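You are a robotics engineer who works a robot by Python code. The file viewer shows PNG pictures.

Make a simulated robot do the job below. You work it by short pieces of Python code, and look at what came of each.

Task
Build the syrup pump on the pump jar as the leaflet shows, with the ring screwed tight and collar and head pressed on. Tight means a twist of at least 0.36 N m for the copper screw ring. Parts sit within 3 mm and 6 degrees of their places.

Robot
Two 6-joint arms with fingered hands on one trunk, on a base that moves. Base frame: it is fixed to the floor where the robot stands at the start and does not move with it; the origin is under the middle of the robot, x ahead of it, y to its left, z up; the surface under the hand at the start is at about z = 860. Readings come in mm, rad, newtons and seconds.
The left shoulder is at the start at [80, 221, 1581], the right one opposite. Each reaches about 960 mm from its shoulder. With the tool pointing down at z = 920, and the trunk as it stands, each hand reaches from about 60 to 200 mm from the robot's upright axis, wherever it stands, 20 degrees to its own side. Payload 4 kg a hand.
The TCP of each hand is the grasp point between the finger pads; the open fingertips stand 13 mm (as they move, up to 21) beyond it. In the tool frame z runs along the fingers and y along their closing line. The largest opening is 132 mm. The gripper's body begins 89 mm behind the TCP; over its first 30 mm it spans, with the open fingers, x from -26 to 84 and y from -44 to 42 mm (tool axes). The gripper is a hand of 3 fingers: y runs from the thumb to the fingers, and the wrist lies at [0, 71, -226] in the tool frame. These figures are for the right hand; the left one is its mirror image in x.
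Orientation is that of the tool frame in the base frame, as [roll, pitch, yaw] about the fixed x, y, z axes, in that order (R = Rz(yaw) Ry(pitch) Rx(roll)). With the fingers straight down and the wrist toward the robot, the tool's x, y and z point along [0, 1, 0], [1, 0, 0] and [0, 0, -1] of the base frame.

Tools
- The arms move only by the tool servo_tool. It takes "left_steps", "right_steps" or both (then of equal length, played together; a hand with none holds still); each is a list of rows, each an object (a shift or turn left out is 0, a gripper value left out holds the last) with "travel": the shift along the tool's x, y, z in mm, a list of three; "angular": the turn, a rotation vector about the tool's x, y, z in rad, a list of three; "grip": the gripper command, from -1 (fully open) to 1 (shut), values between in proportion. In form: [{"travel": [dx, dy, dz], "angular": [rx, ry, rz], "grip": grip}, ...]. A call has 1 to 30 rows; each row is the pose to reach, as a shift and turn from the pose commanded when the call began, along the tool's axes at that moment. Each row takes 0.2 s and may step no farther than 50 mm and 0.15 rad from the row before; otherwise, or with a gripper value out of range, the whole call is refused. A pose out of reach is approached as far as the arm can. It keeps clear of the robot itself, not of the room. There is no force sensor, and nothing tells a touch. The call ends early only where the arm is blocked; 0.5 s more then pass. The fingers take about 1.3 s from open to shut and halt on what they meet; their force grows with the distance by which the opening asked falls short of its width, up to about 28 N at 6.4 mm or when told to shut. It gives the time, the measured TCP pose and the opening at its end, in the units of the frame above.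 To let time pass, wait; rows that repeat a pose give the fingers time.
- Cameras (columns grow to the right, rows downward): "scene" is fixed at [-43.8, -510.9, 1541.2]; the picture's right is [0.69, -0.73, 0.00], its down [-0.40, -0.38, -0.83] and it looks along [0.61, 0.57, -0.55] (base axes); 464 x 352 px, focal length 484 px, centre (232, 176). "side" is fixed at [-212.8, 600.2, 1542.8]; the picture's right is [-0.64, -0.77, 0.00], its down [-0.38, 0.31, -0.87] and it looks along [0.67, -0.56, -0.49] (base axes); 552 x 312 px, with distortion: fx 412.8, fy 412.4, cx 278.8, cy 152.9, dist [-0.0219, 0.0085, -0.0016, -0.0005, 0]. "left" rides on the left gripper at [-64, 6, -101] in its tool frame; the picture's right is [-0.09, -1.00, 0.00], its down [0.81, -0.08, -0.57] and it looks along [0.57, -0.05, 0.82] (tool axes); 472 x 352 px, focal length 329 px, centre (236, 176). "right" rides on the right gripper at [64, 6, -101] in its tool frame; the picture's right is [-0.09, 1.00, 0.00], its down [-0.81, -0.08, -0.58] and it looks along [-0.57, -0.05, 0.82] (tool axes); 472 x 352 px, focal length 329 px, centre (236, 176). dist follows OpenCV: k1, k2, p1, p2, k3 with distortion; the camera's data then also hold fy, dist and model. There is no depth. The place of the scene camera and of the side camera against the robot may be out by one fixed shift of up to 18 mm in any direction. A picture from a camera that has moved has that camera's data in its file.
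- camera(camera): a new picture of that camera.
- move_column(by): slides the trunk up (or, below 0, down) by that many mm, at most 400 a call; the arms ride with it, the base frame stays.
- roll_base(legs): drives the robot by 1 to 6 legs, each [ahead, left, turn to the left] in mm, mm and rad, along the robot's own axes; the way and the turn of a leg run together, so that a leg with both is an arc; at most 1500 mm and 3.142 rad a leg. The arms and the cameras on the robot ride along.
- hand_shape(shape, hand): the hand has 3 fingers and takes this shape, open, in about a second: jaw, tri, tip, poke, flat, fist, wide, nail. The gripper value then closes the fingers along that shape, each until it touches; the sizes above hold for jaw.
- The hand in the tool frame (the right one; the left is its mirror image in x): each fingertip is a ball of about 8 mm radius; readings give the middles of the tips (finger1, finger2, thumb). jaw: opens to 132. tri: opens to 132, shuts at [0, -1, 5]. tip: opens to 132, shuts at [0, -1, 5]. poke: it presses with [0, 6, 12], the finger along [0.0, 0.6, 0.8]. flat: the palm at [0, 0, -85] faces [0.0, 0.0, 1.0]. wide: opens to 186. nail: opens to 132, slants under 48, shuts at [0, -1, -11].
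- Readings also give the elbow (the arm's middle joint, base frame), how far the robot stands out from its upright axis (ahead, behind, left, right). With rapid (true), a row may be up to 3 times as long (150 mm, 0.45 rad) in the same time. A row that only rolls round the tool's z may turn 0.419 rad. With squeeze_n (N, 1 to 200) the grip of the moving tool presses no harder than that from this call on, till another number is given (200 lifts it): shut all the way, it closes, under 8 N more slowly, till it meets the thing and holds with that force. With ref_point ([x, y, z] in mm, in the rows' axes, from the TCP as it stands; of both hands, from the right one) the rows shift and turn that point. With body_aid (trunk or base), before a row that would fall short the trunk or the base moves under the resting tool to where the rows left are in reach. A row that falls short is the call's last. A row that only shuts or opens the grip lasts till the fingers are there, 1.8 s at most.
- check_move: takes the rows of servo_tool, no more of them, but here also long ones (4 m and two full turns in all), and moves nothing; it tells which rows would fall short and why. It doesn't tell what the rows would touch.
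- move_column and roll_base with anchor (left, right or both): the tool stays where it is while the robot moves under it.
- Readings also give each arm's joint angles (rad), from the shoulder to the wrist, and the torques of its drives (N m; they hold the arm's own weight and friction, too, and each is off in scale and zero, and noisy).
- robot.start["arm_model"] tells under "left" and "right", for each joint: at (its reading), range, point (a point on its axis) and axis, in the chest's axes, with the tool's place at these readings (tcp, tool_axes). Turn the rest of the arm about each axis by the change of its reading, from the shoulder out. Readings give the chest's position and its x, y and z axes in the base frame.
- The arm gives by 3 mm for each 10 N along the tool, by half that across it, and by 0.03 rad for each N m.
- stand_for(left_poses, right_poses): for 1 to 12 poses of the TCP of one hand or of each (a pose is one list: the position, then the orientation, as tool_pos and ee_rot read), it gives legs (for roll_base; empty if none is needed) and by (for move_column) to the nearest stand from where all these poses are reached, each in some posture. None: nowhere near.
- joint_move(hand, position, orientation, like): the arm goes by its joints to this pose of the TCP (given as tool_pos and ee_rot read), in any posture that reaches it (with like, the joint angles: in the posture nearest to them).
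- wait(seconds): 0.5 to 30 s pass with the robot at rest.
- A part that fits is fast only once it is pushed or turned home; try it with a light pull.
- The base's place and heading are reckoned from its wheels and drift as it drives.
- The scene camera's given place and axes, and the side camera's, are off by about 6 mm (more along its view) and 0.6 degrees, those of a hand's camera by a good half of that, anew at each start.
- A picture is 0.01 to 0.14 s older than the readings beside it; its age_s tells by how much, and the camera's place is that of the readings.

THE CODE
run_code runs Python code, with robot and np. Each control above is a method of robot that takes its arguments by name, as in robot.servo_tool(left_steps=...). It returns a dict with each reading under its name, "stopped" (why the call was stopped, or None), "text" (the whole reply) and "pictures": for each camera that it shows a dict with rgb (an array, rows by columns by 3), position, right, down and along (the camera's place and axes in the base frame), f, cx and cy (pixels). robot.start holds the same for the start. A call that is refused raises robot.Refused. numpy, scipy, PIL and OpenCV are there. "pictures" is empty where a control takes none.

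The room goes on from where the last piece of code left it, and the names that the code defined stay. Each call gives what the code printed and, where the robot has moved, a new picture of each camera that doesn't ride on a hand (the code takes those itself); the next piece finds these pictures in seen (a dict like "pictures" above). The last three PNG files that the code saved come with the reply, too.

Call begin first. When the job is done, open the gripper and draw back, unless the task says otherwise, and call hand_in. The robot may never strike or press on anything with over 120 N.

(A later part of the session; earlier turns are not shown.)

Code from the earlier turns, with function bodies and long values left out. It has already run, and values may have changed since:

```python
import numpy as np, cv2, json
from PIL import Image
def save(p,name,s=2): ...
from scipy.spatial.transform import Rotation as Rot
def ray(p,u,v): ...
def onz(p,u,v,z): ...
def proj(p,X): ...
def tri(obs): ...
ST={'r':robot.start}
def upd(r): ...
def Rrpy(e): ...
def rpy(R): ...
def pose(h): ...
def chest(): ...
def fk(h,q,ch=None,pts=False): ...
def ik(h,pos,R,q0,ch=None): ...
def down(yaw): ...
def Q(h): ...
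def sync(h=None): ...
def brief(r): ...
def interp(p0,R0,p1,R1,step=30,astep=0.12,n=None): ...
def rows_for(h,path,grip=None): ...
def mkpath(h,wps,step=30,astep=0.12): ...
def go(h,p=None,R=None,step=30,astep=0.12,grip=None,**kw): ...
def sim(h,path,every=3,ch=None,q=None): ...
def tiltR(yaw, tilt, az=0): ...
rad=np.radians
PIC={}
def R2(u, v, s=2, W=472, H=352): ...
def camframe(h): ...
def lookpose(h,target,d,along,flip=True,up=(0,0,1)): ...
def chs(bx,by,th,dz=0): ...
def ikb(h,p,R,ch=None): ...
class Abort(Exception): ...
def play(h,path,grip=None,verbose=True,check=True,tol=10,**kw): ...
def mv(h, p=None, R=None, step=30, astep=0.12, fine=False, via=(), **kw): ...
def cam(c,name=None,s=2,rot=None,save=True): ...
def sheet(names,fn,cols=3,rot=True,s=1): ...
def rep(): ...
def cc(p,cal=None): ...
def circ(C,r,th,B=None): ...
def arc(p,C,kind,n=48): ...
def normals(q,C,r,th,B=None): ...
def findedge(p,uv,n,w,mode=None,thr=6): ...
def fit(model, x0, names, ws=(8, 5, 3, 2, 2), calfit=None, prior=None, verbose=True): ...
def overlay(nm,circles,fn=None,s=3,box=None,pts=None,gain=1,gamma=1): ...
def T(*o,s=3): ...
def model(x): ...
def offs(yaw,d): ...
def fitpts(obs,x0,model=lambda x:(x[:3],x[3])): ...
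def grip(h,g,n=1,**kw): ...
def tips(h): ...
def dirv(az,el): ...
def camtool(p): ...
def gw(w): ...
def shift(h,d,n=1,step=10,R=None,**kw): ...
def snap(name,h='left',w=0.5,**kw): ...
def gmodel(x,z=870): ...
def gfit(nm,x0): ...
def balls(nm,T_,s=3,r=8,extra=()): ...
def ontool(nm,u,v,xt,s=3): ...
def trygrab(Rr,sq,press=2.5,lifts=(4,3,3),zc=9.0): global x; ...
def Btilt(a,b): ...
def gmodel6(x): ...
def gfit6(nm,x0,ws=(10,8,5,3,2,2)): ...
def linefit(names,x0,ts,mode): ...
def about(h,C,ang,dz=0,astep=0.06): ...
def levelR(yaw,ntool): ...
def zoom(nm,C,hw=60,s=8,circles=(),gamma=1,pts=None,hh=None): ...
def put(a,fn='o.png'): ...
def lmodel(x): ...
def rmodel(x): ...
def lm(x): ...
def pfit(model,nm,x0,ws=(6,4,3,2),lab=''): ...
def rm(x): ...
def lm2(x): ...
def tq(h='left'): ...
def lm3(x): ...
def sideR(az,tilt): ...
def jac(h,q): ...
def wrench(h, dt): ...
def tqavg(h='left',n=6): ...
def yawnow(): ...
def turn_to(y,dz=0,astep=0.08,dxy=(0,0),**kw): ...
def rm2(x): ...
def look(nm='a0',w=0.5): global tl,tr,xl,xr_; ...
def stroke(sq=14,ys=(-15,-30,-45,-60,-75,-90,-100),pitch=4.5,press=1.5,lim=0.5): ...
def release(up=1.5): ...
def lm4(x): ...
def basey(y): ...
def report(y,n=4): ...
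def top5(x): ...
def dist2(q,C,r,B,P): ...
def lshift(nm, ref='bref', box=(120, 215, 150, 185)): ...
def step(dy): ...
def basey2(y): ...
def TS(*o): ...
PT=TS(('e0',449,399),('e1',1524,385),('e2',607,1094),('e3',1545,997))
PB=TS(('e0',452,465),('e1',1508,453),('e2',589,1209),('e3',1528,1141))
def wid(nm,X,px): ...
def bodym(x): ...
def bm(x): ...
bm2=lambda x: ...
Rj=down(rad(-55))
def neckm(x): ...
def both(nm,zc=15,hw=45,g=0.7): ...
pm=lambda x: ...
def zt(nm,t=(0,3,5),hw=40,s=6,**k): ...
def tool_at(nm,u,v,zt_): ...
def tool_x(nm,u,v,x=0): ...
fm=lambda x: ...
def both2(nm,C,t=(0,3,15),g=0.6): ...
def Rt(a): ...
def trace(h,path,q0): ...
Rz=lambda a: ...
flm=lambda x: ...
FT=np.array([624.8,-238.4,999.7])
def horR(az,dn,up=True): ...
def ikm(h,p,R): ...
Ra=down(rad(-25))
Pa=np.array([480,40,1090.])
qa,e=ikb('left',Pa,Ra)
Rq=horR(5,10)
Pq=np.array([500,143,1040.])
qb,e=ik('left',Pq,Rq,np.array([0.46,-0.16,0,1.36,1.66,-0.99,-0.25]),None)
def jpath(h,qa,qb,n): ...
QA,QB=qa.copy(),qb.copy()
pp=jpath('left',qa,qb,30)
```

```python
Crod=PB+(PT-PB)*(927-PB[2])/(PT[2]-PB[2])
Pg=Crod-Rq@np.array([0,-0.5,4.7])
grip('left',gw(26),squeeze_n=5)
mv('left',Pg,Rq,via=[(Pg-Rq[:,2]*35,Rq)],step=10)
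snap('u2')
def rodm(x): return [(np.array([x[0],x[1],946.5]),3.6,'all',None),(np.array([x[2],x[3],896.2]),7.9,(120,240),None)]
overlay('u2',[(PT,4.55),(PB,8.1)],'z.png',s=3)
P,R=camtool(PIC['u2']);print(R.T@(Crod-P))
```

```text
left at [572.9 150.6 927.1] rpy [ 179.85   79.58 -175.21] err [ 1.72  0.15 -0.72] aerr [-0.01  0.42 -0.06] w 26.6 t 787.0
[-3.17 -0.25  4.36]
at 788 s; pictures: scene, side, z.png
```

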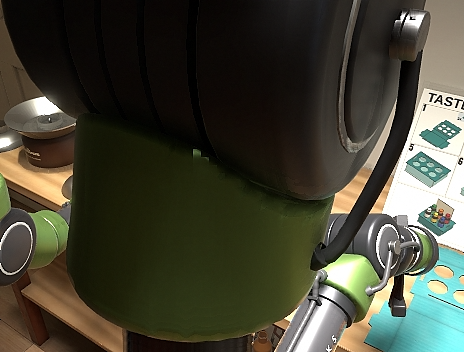

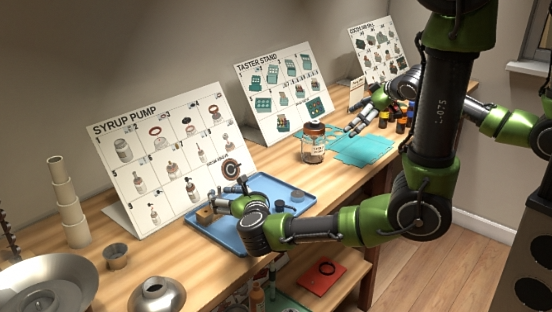

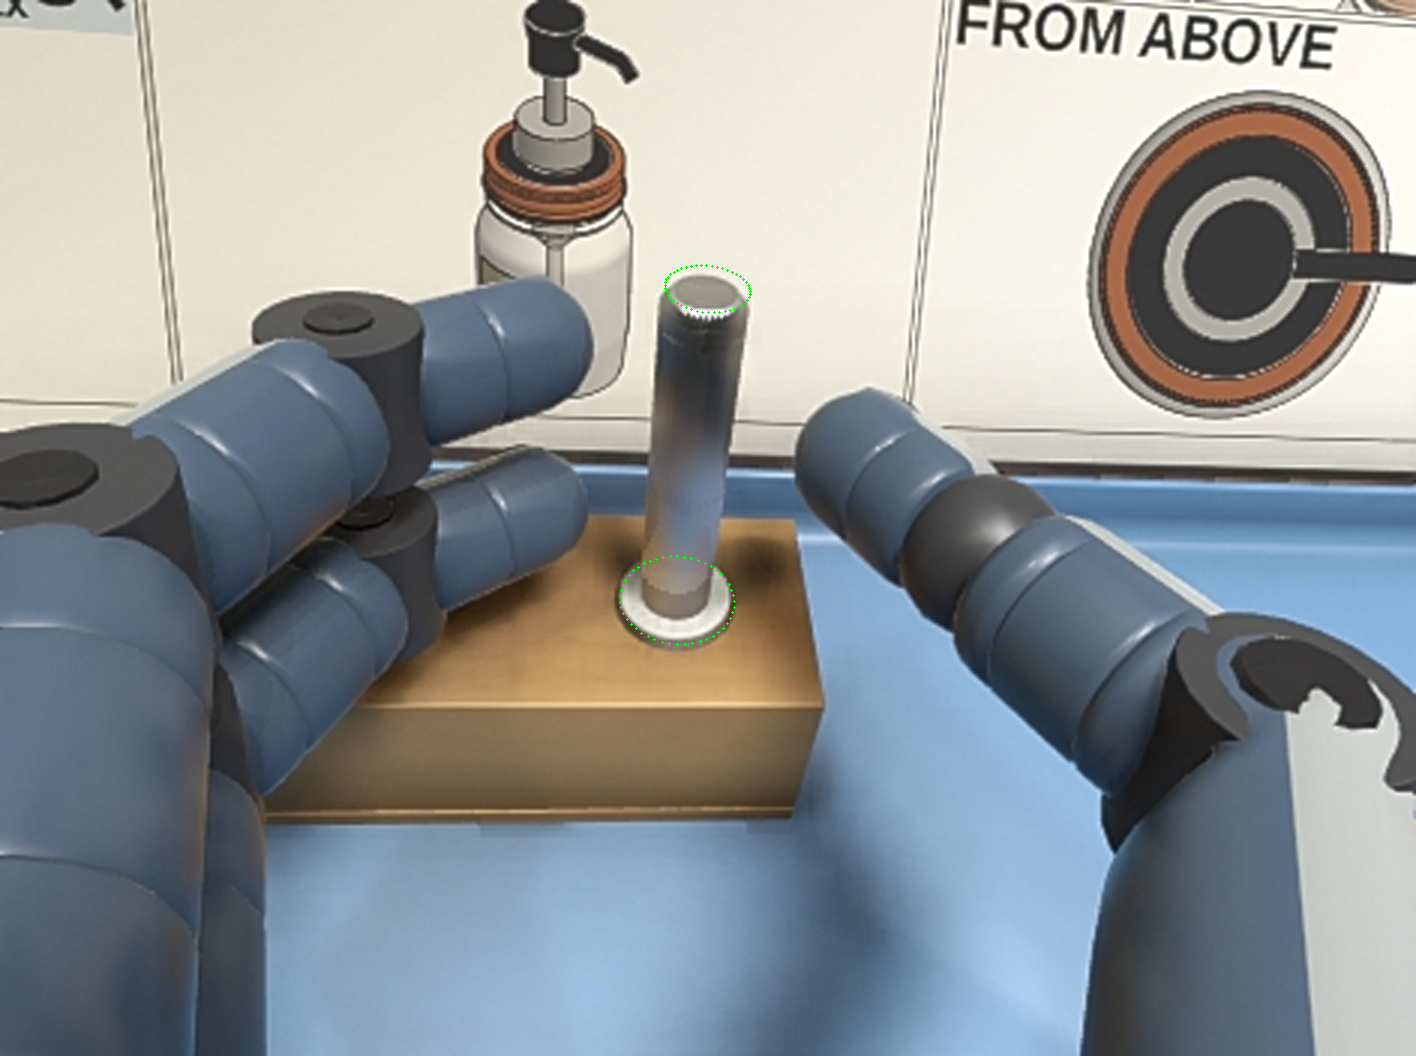

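```python
X,res=tri([(cc(PIC['p3']),*R2(956,321,3)),(cc(PIC['p4']),*R2(980,190,3)),(cc(PIC['u2']),675.5/3-.5,598.5/3-.5),(cc(PIC['u1']),443/2-.5,353/2-.5)]);print(X,res)
P,R=pose('left');print(R.T@(np.r_[X[:2],927]+[0.5,0.2,0]-P))
r=grip('left',1,squeeze_n=5);print(r['left_gripper_width'],tips('left'))
snap('u3');print(ST['r']['left_gripper_width'],tips('left'))
overlay('u3',[],'z.png',s=3)
```

```text
[576.39 150.55 894.65] [array([0.3, 1.1]), array([0.5, 2.1]), array([-0.1,  0.5]), array([0. , 1.9])]
[-0.75 -0.11  4.03]
4.7 [[-11.7  11.2   5.9]
 [ 12.   11.    6. ]
 [ -0.3 -12.8   4.5]]
5.2 [[-11.6  11.2   5.6]
 [ 11.6  10.9   4.8]
 [ -0.3 -12.8   4.5]]
at 790 s; pictures: scene, side, z.png
```

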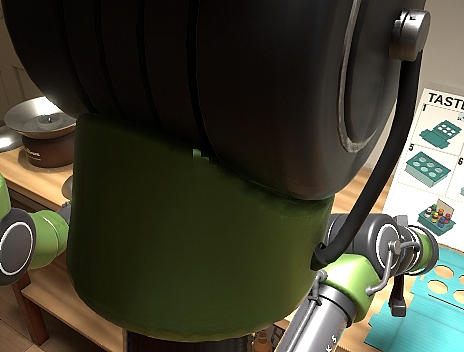

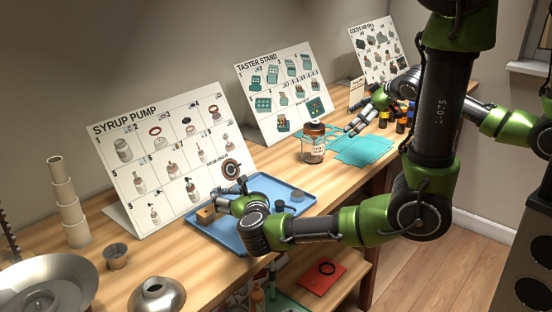

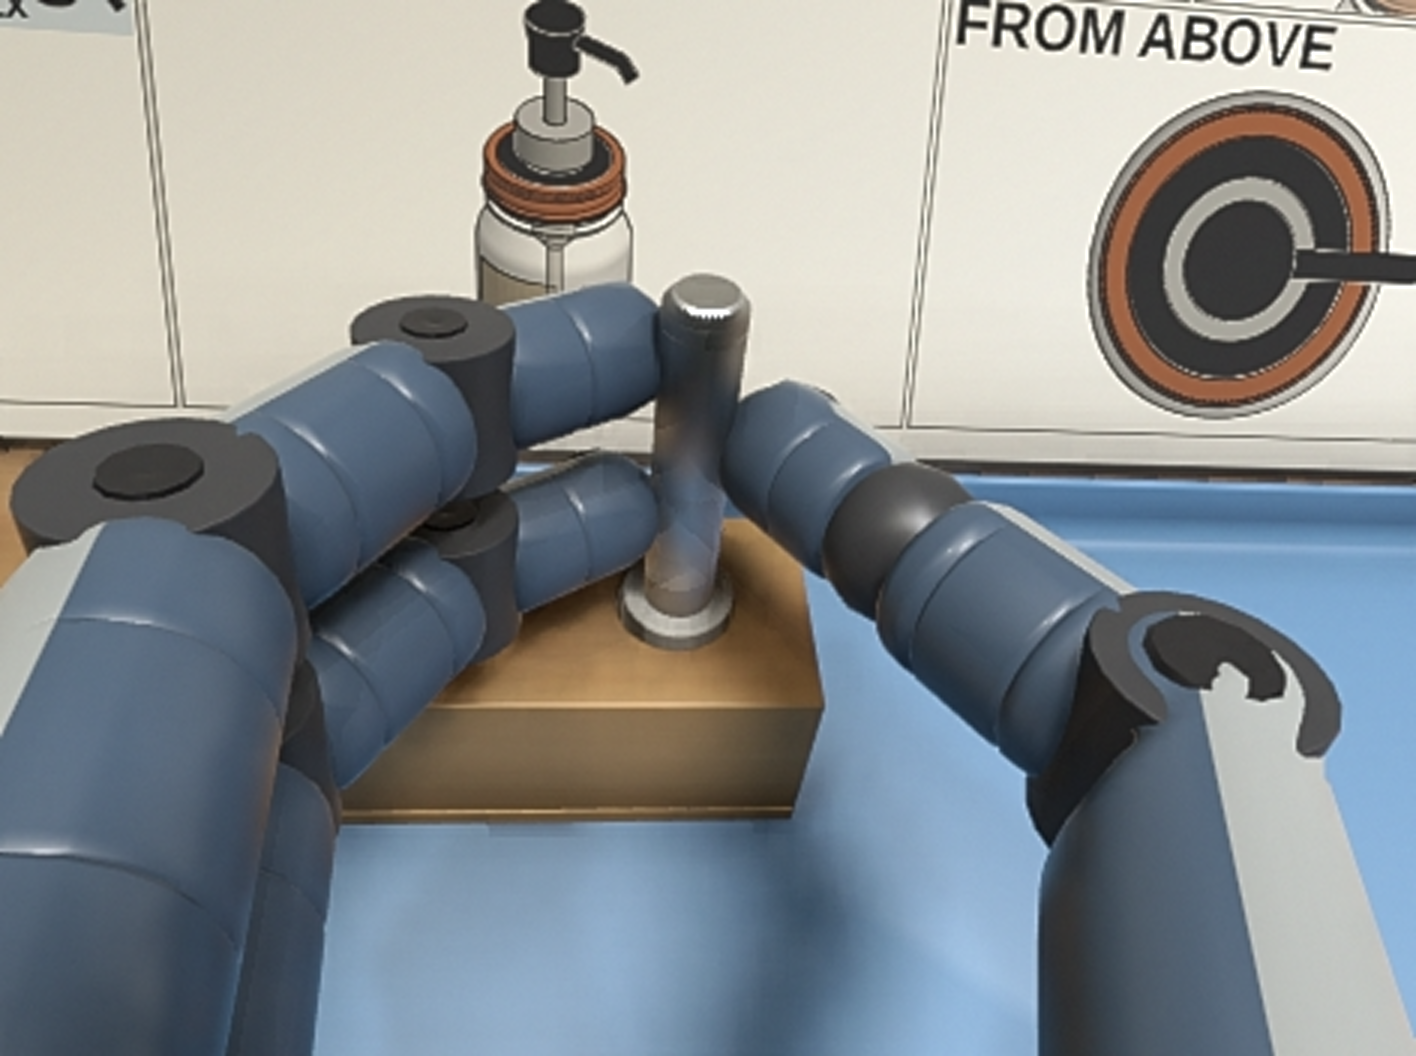

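```python
shift('left',[0,0,15],step=3)
snap('u4');print(ST['r']['left_gripper_width'],tips('left'))
shift('left',[0,0,30],step=3)
snap('u5');print(ST['r']['left_gripper_width'],tips('left'))
sheet(['u4','u5'],'z.png',cols=2,s=2,rot=False)
```

```text
left at [571.5 150.6 941.8] rpy [ 179.85   79.47 -175.21] err [ 0.32  0.15 -1.02] aerr [-0.02  0.53 -0.06] w 5.4 t 791.2
5.4 [[-11.6  11.2   5.6]
 [ 11.6  10.9   4.8]
 [ -0.3 -12.8   4.5]]
left at [571.6 149.9 972.2] rpy [ 179.85   79.47 -175.21] err [ 0.42 -0.55 -0.62] aerr [-0.02  0.53 -0.06] w 5.4 t 794.1
5.4 [[-11.6  11.2   5.6]
 [ 11.6  10.9   4.8]
 [ -0.3 -12.8   4.5]]
at 795 s; pictures: scene, side, z.png
```

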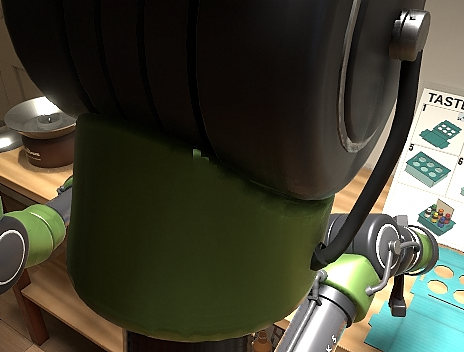

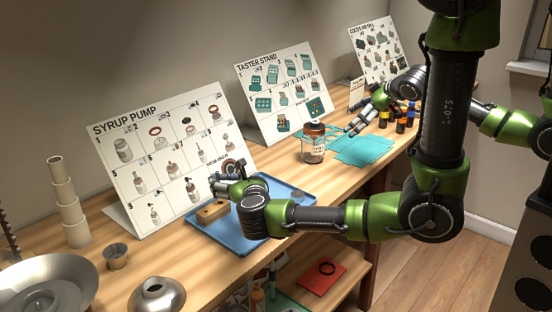

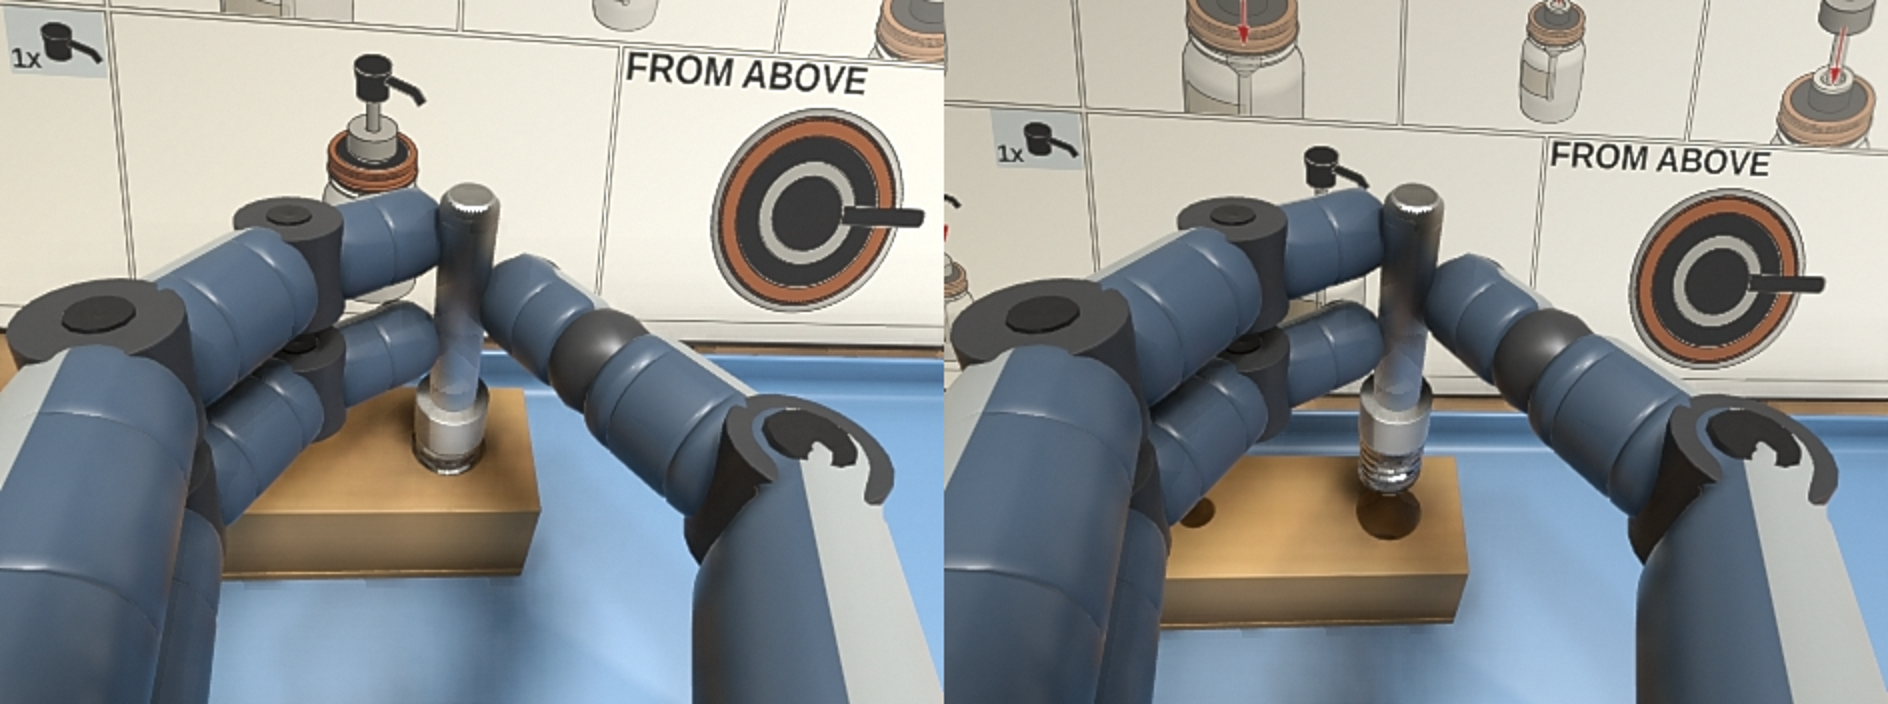

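```python
shift('left',[-15,0,118],step=15)
Rk=horR(-50,10)
Pk=np.r_[FT[:2],1083]-Rk@np.array([0,-0.5,4.7])
mv('left',Pk,Rk,via=[([570,-40,1092],horR(-22,10))],step=18,astep=0.08)
snap('u6');cam('right','u6r',save=False)
im=np.hstack([overlay('u6',[(FT,15.1)],s=2),overlay('u6r',[],s=2)]);put(im,'z.png');print(Q('left'),tips('left'))
```

```text
left at [ 556.9  150.  1089.5] rpy [ 179.85   79.47 -175.21] err [ 0.72 -0.45 -1.32] aerr [-0.02  0.53 -0.06] w 5.4 t 796.8
left at [ 622.2 -233.8 1084. ] rpy [-179.68   80.1   130.23] err [-0.01  0.73  0.18] aerr [-0.11 -0.02 -0.08] w 5.4 t 801.9
[-0.17  0.18  0.    1.46  1.43 -1.43  0.2 ] [[-11.6  11.2   5.6]
 [ 11.6  10.9   4.8]
 [ -0.3 -12.8   4.5]]
at 802 s; pictures: scene, side, z.png
```

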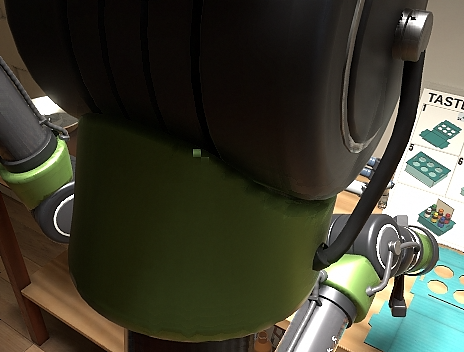

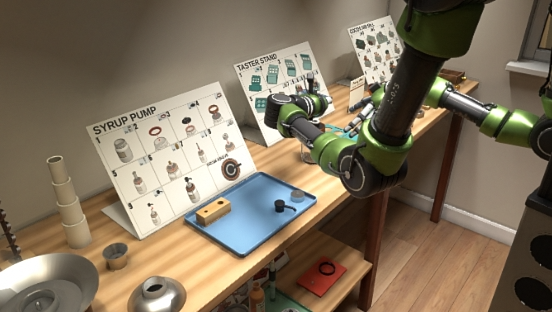

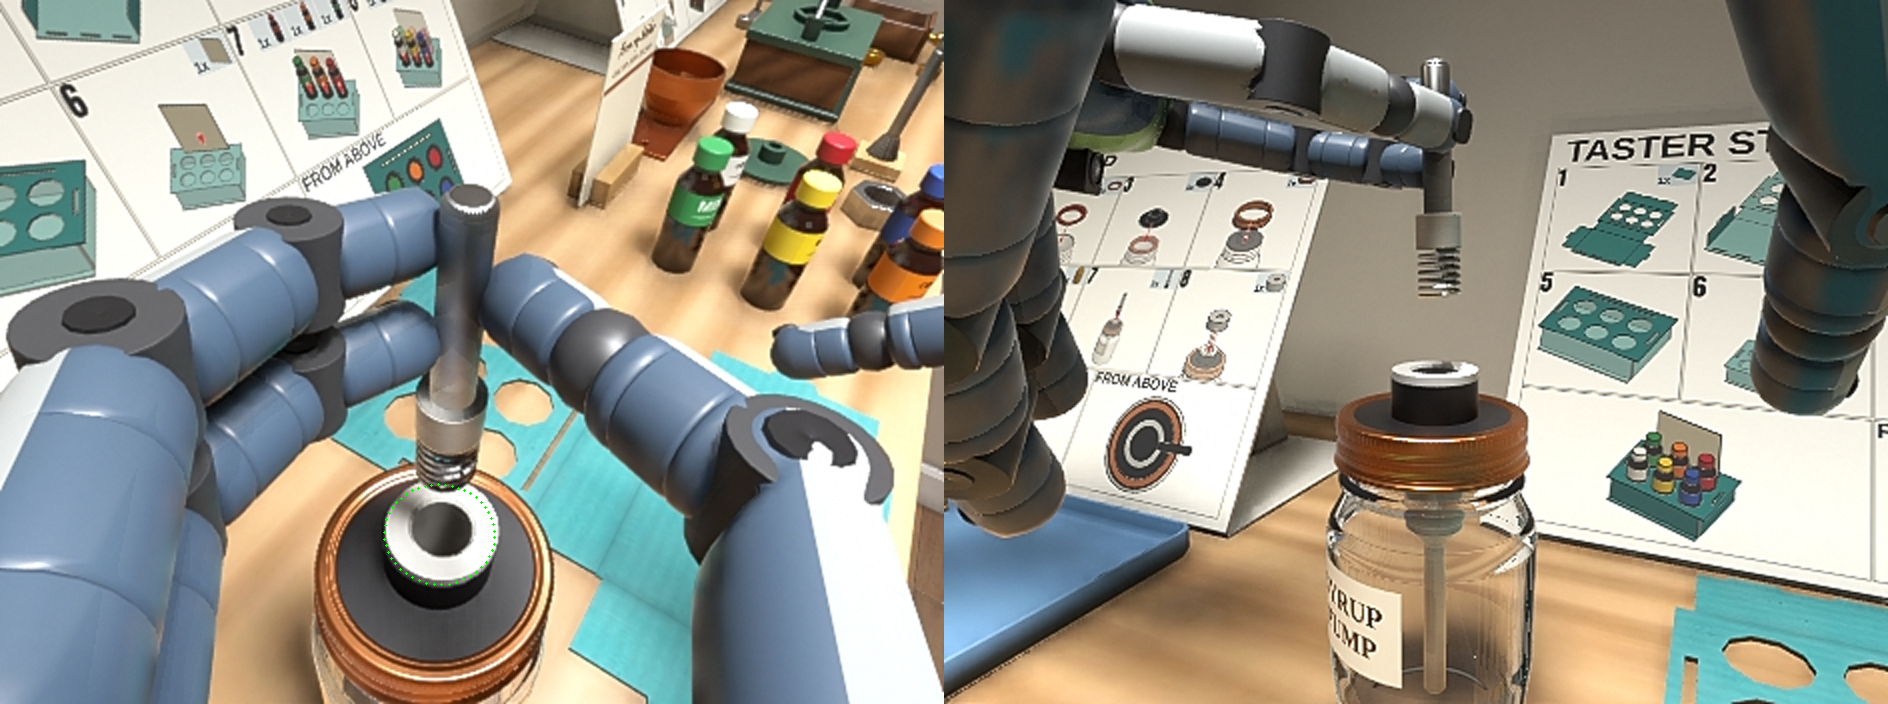

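```python
vl=[FT+[0,0,k] for k in (0,25,55,103)]
a=zoom('u6',FT+[0,0,55],hw=45,s=5,hh=105,gamma=0.7,pts=vl);b=zoom('u6r',FT+[0,0,55],hw=45,s=5,hh=105,gamma=0.7,pts=vl)
put(np.hstack([a,b]),'z.png')
```

```text
at 802 s; pictures: z.png
```

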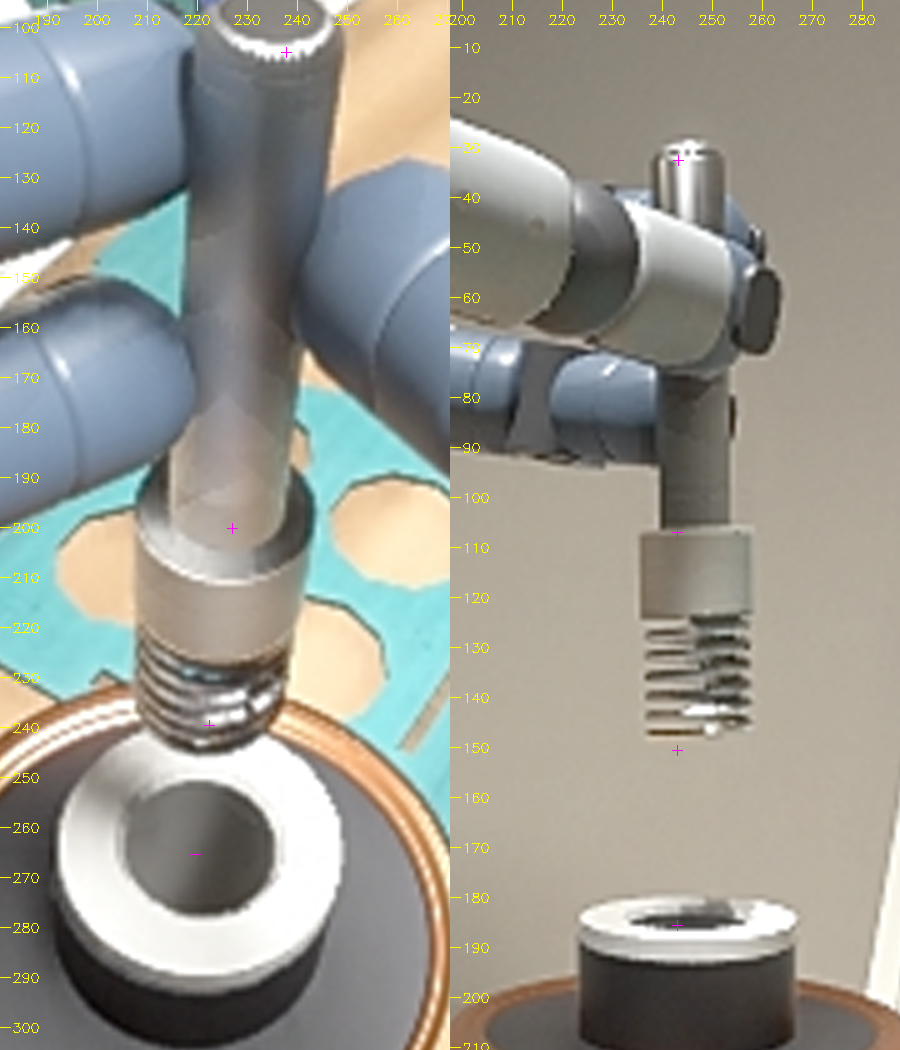

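```python
fw=dirv(-50,0);lf=dirv(40,0)
Rk2=Rot.from_rotvec(fw*rad(0.6)).as_matrix()@horR(-50,11)
print(Rk2@Rk.T@np.array([0,0,-62.])@np.c_[fw,lf])
shift('left',-0.3*fw-1.1*lf+[0,0,-10],step=4,R=Rk2)
shift('left',[0,0,-12.5],step=4)
def both3(nm,C,g=0.7):
    snap(nm);cam('right',nm+'r',save=False)
    a=zoom(nm,C,hw=42,s=10,gamma=g);b=zoom(nm+'r',C,hw=42,s=10,gamma=g)
    put(np.hstack([a,b]),'z.png')
both3('u7',FT+[0,0,12])
```

```text
[-1.08  0.65]
left at [ 621.4 -234.7 1074.6] rpy [175.73  79.41 125.76] err [0.23 0.31 0.78] aerr [-0.22 -0.42 -0.04] w 5.4 t 803.4
left at [ 622.1 -234.3 1063. ] rpy [175.73  79.41 125.76] err [0.93 0.71 1.68] aerr [-0.22 -0.42 -0.04] w 5.4 t 804.7
at 805 s; pictures: scene, side, z.png
```

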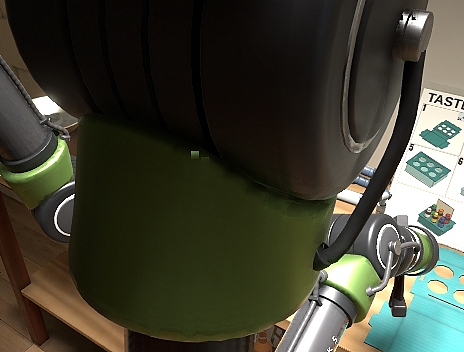

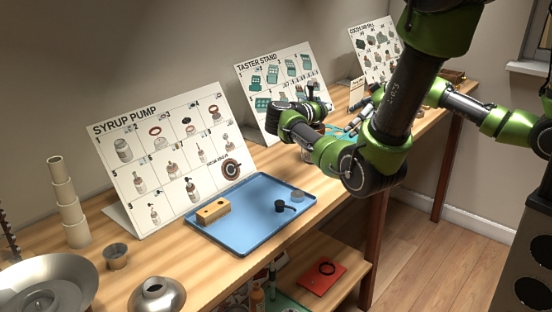

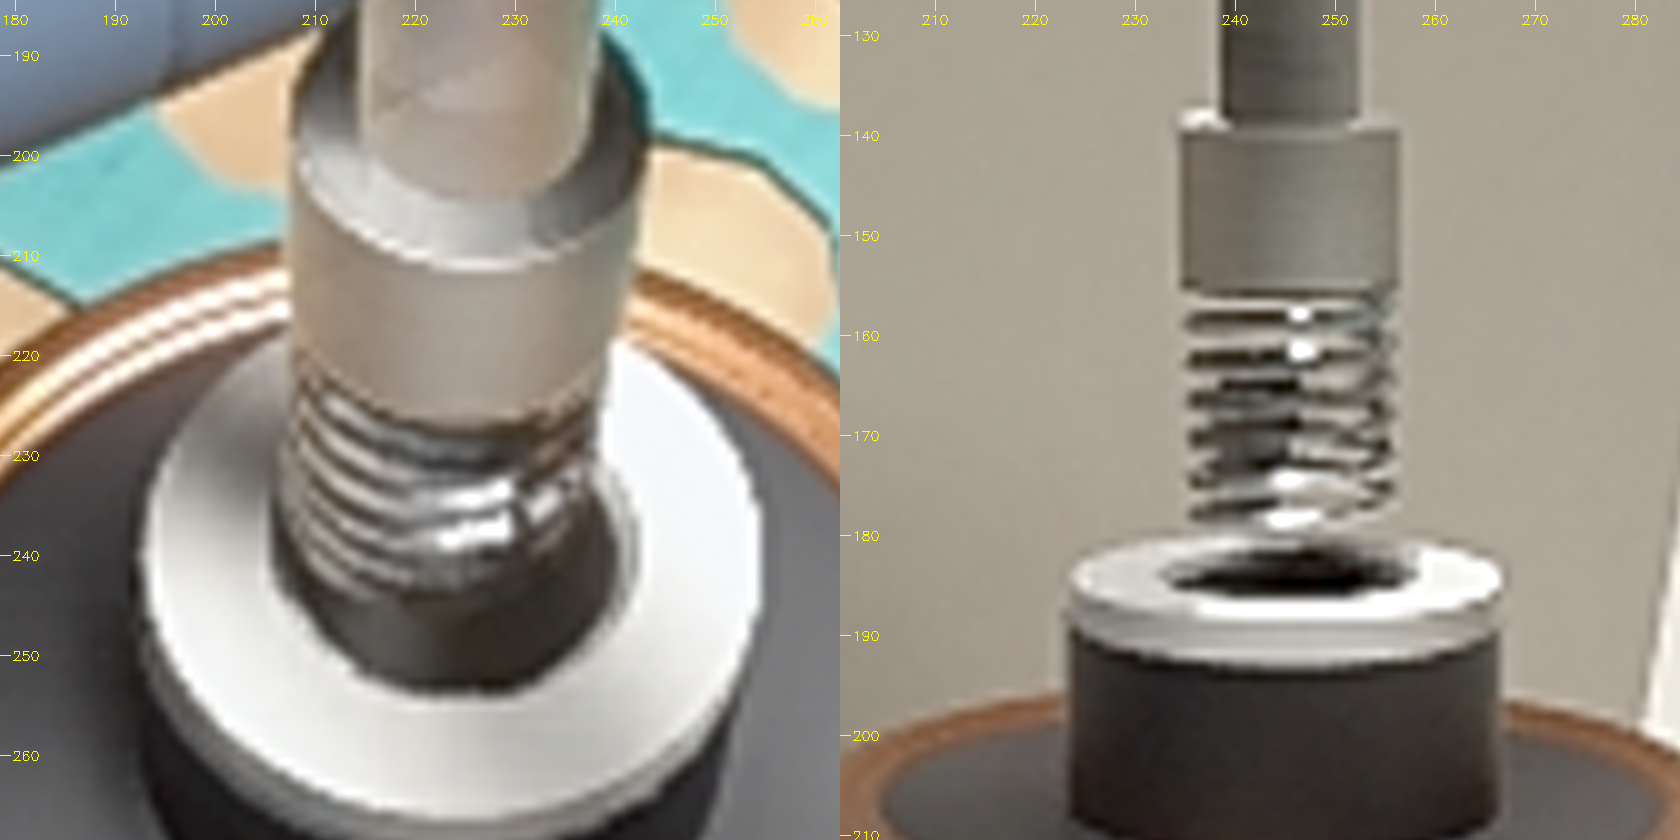

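```python
shift('left',-0.8*lf+[0,0,-3],step=1.5)
shift('left',[0,0,-7],step=1.5)
both3('u8',FT+[0,0,12]);print(ST['r']['left_gripper_width'])
```

```text
left at [ 621.2 -235.6 1059.6] rpy [175.61  79.3  125.59] err [ 0.64 -0.08  1.28] aerr [-0.11 -0.37 -0.1 ] w 5.4 t 806.0
left at [ 620.4 -234.9 1051.8] rpy [175.84  79.35 125.76] err [-0.16  0.62  0.48] aerr [-0.19 -0.37 -0.15] w 7.2 t 807.4
7.2
at 808 s; pictures: scene, side, z.png
```

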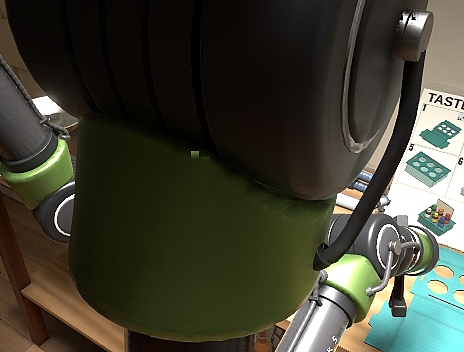

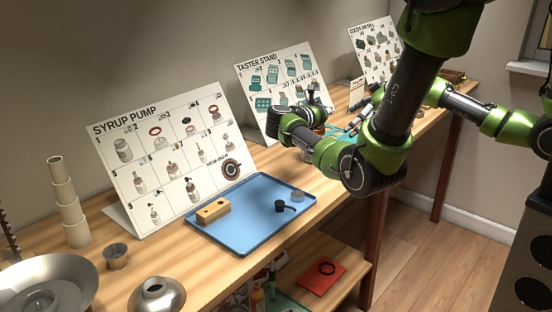

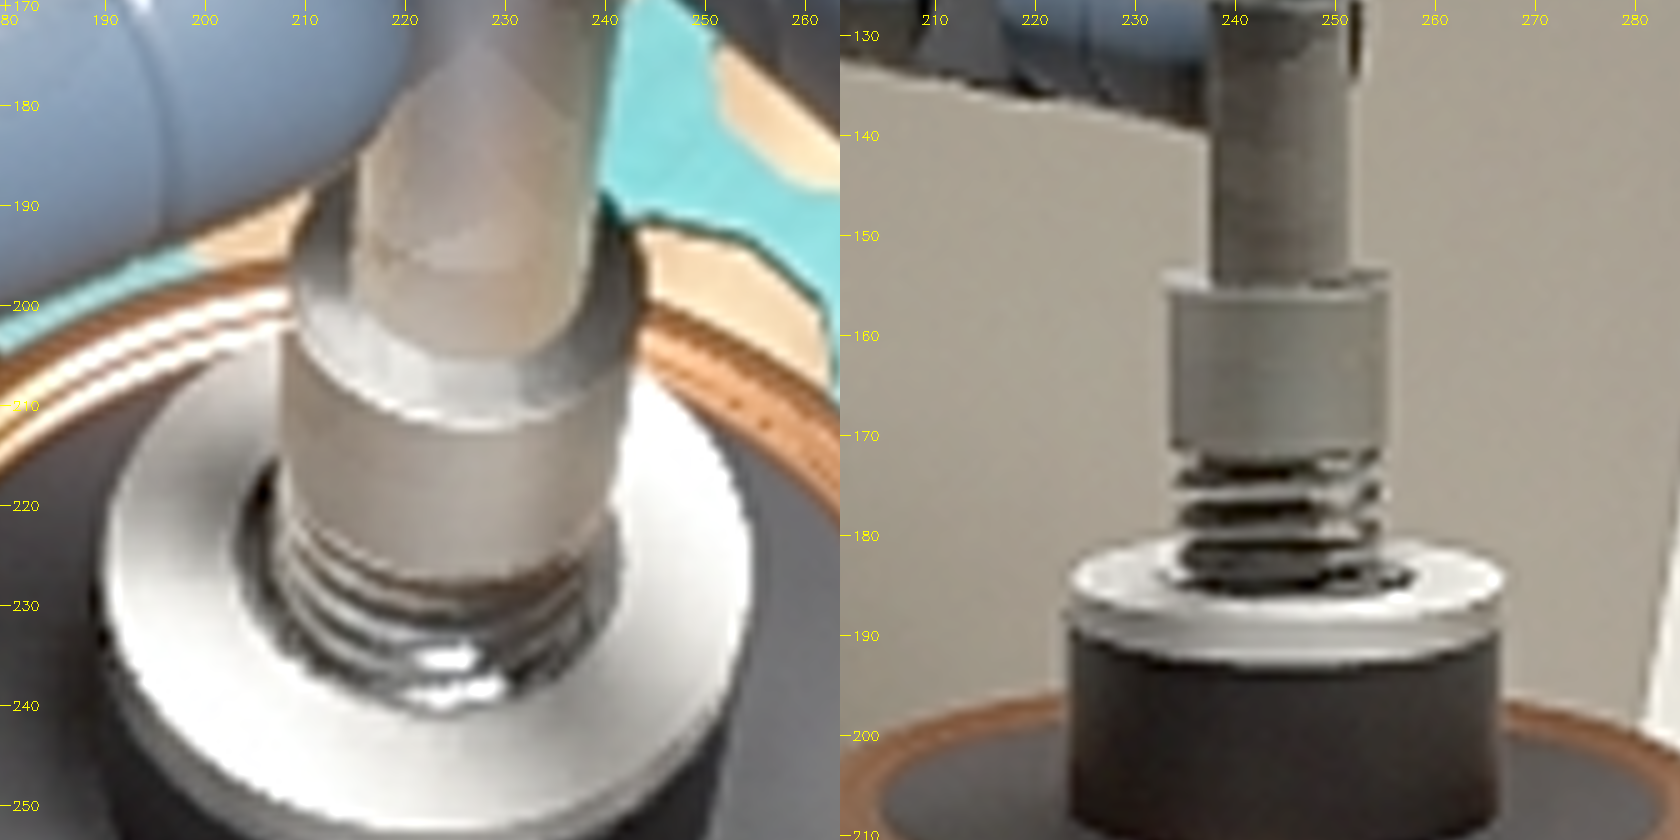

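```python
shift('left',0.5*fw+0.3*lf+[0,0,-6],step=1.5)
shift('left',[0,0,-9],step=1.5)
both3('u9',FT+[0,0,12]);print(ST['r']['left_gripper_width'])
```

```text
left at [ 622.5 -236.  1045.9] rpy [175.21  79.3  125.25] err [ 1.39 -0.29  0.58] aerr [-0.07 -0.44 -0.05] w 7.2 t 809.3
left at [ 621.8 -235.1 1037.7] rpy [175.21  79.3  125.25] err [0.69 0.61 1.38] aerr [-0.07 -0.44 -0.05] w 7.2 t 810.8
7.2
at 811 s; pictures: scene, side, z.png
```

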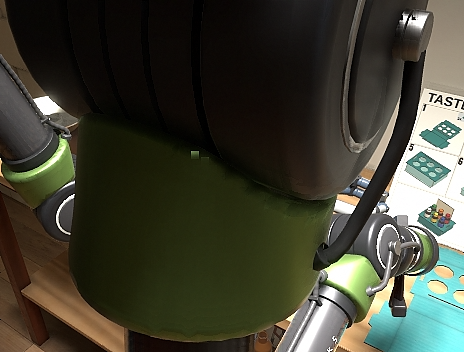

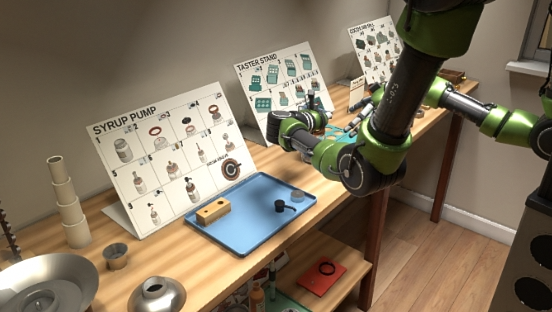

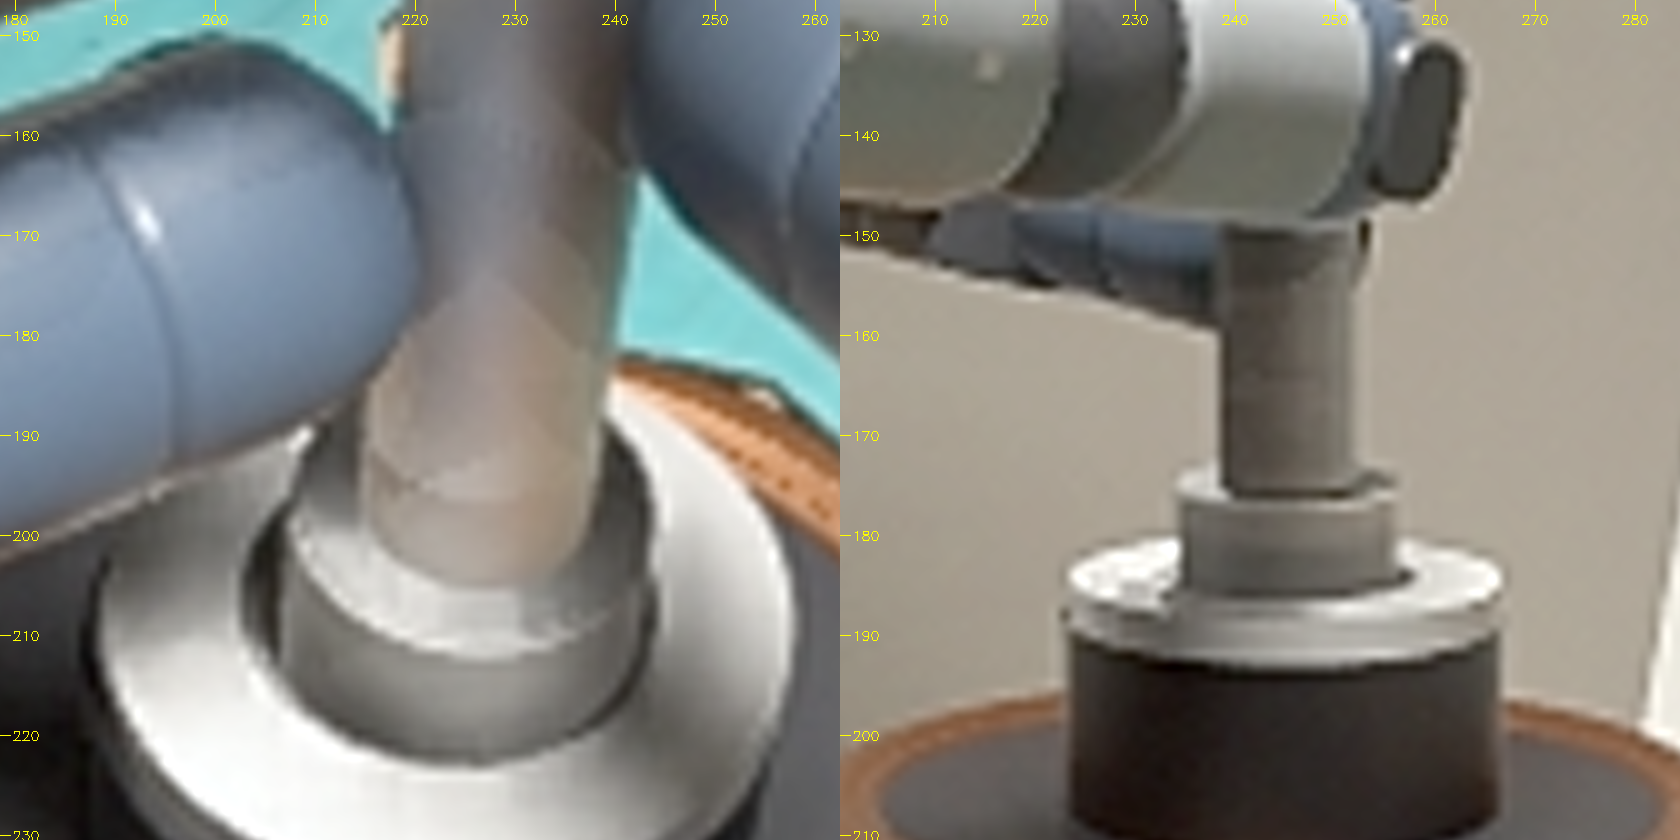

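```python
shift('left',0.3*lf+[0,0,-11],step=1.5)
both3('u10',FT+[0,0,25]);a0=np.array(Image.open('z.png'))
r=grip('left',gw(14),n=2,squeeze_n=5);r=grip('left',gw(40),n=1)
shift('left',[0,0,10],step=5)
shift('left',-50*fw+[0,0,10],step=10)
both3('u11',FT+[0,0,25]);a1=np.array(Image.open('z.png'))
put(np.vstack([a0,a1]),'z.png')
```

```text
left at [ 621.3 -236.6 1026. ] rpy [175.9   79.18 125.94] err [-0.04 -1.08  0.68] aerr [-0.05 -0.26 -0.04] w 3.8 t 813.4
left at [ 623.  -235.6 1036.6] rpy [175.84  79.3  125.76] err [ 1.66 -0.08  1.28] aerr [-0.14 -0.34 -0.15] w 39.3 t 817.0
left at [ 588.6 -196.4 1045.4] rpy [176.13  79.3  126.17] err [-0.6   0.82  0.08] aerr [-0.17 -0.3  -0.03] w 39.3 t 818.7
at 819 s; pictures: scene, side, z.png
```

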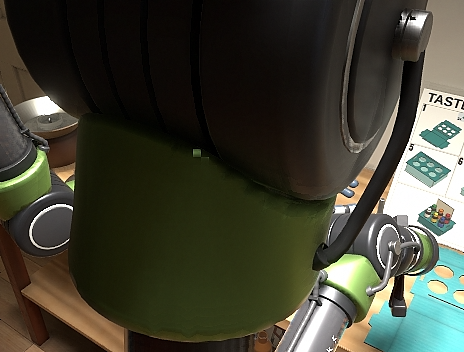

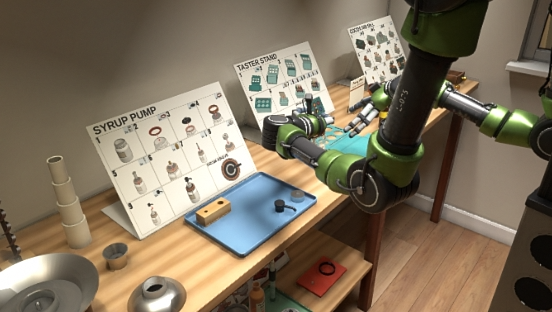

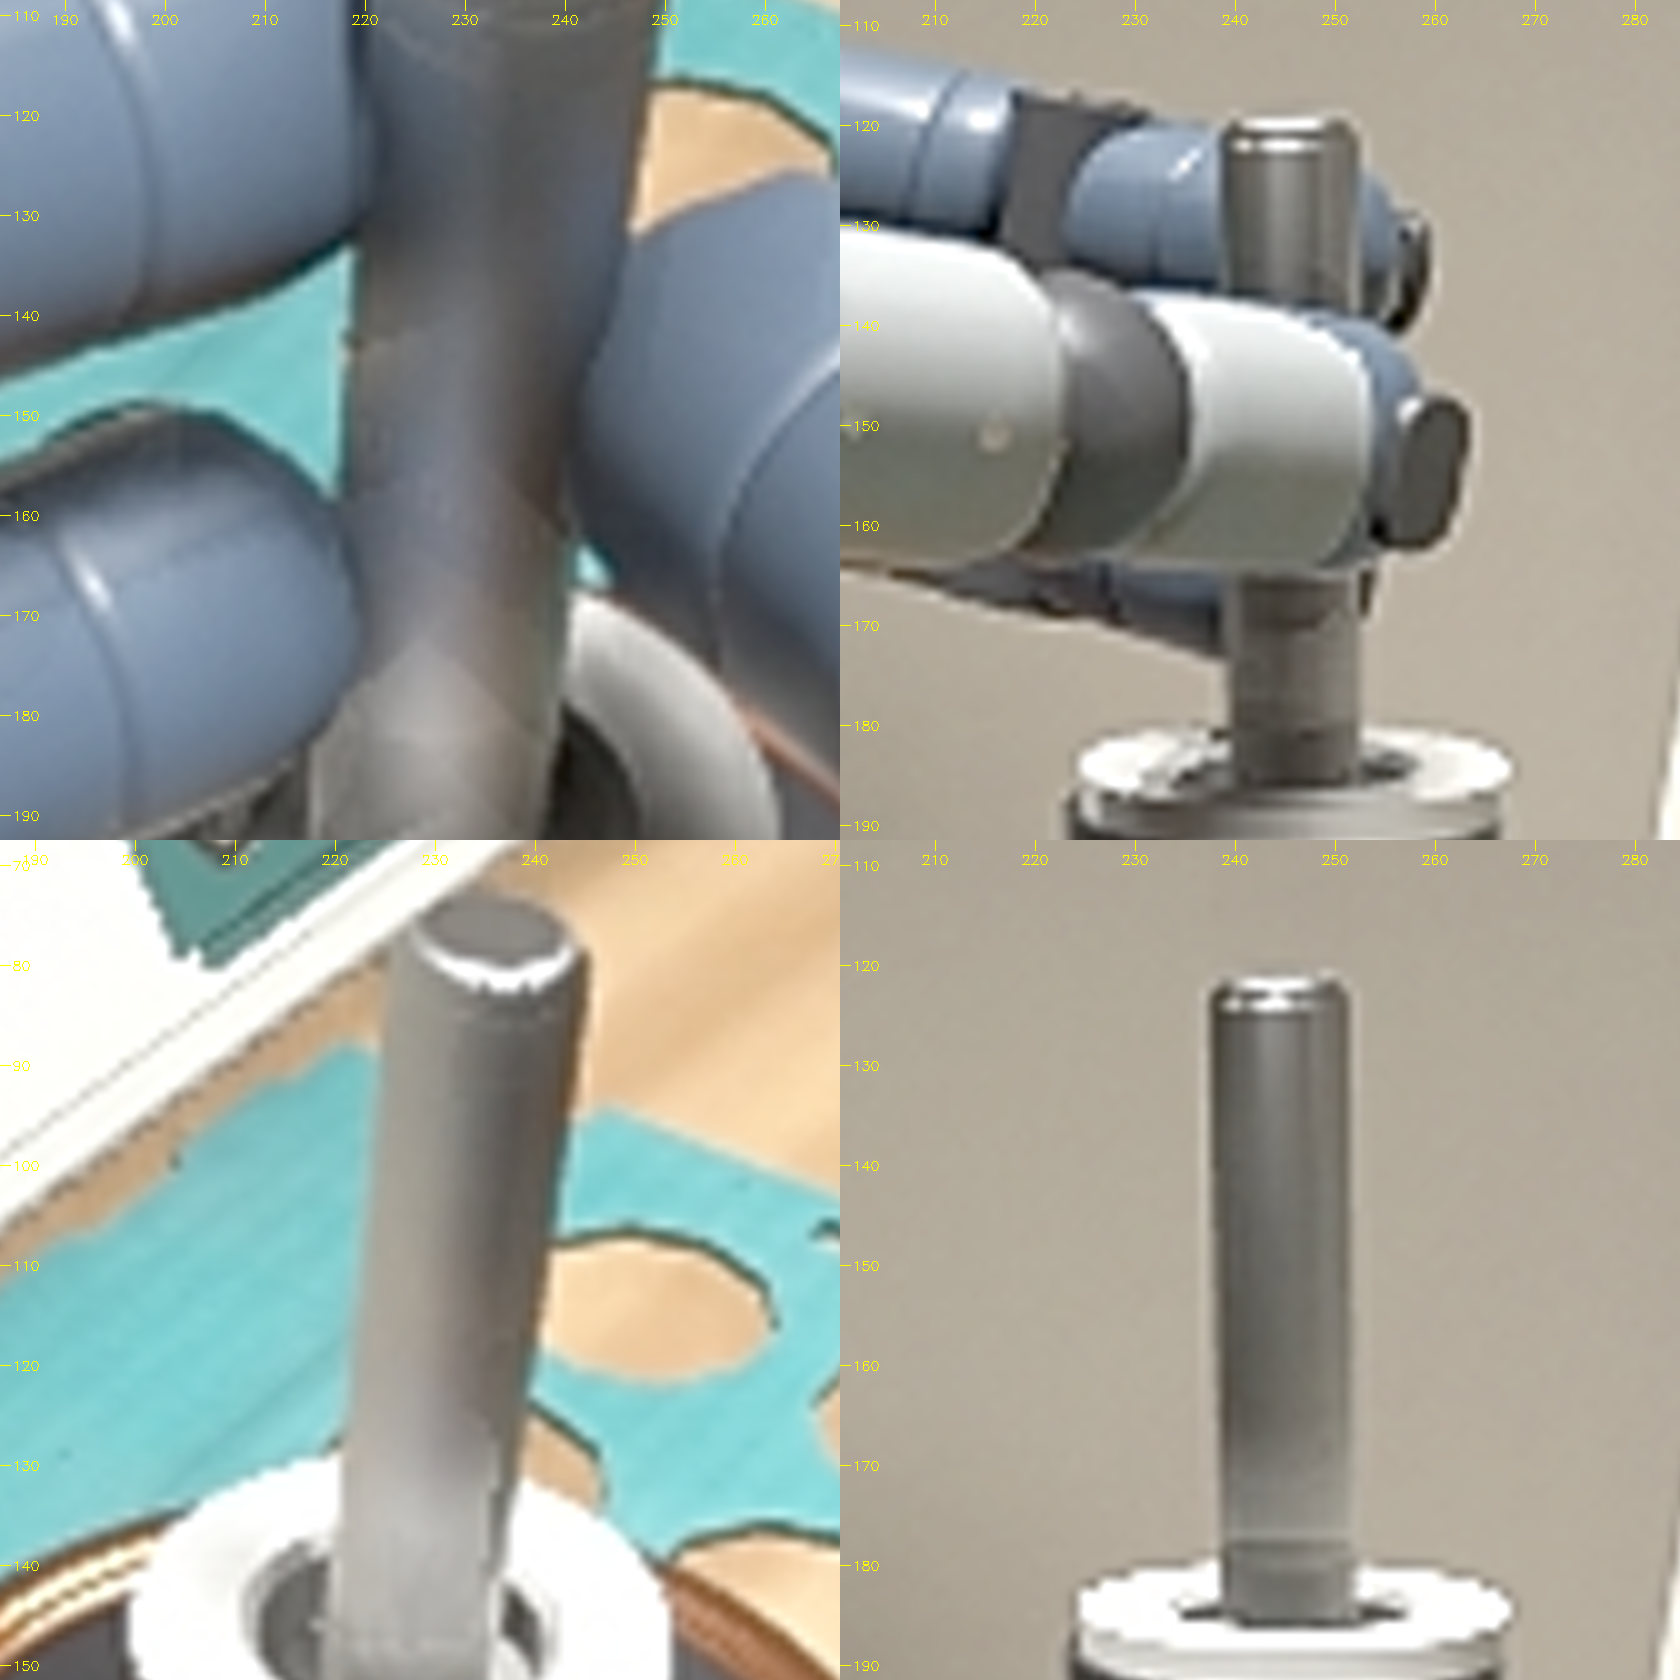

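```python
CO=np.array([489.3,-46.2,880.])
for yaw in (-60,-70,-80):
    for z in (878,960,1080): print(yaw,z,*[np.round(v,2) for v in ikb('left',np.r_[CO[:2],z],down(rad(yaw)))])
mv('left',[520,-60,1090],horR(-25,10),via=[([560,-160,1090],horR(-45,10))],step=25)
q1=Q('left');q2,e=ik('left',np.array([489,-20,1060.]),down(rad(-45)),QA,None);print(q1,q2,e)
for s in np.linspace(0,1,11):
    o=fk('left',q1+(q2-q1)*s);print(round(s,1),o[0],o[1][:,2])
```

```text
-60 878 [-0.38 -0.04  0.    1.66  2.57  1.2   1.  ] 0.0
-60 960 [-0.38 -0.03  0.    1.88  2.61  1.4   0.87] 0.0
-60 1080 [-0.38  0.08  0.    2.13  2.61  1.71  0.69] 0.0
-70 878 [-0.36 -0.06  0.    1.68  2.66  1.1   0.81] 0.0
-70 960 [-0.36 -0.05  0.    1.91  2.7   1.31  0.7 ] 0.0
-70 1080 [-0.36  0.06  0.    2.15  2.71  1.64  0.54] 0.0
-80 878 [-0.33 -0.08  0.    1.7   2.77  1.02  0.6 ] 0.0
-80 960 [-0.33 -0.07  0.    1.93  2.81  1.24  0.51] 0.0
-80 1080 [-0.33  0.04  0.    2.17  2.83  1.58  0.39] 0.0
left at [ 521.1  -59.8 1091.8] rpy [179.51  79.81 154.7 ] err [1.1 0.2 1.8] aerr [0.16 0.13 0.18] w 39.3 t 821.4
[ 0.16 -0.32  0.    2.    1.4  -1.32  0.26] [-0.34  0.08  0.    2.07 -0.63 -1.76 -2.27] 3.502045420606147e-13
0.0 [ 516.56  -61.4  1095.24] [ 0.89 -0.42 -0.17]
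0.1 [ 523.31  -79.39 1097.7 ] [ 0.87 -0.48 -0.1 ]
0.2 [ 524.81  -99.67 1096.72] [ 0.81 -0.58 -0.07]
0.3 [ 521.78 -118.5  1090.15] [ 0.71 -0.7  -0.1 ]
0.4 [ 515.77 -131.77 1077.88] [ 0.58 -0.79 -0.19]
0.5 [ 508.76 -136.04 1061.93] [ 0.45 -0.83 -0.34]
0.6 [ 502.51 -129.4  1045.9 ] [ 0.32 -0.79 -0.52]
0.7 [ 498.02 -111.88 1034.19] [ 0.21 -0.68 -0.71]
0.8 [ 495.18  -85.42 1030.92] [ 0.12 -0.49 -0.86]
0.9 [ 492.82  -53.4  1039.1 ] [ 0.05 -0.26 -0.96]
1.0 [ 489.  -20. 1060.] [ 0.  0. -1.]
at 821 s; pictures: scene, side
```

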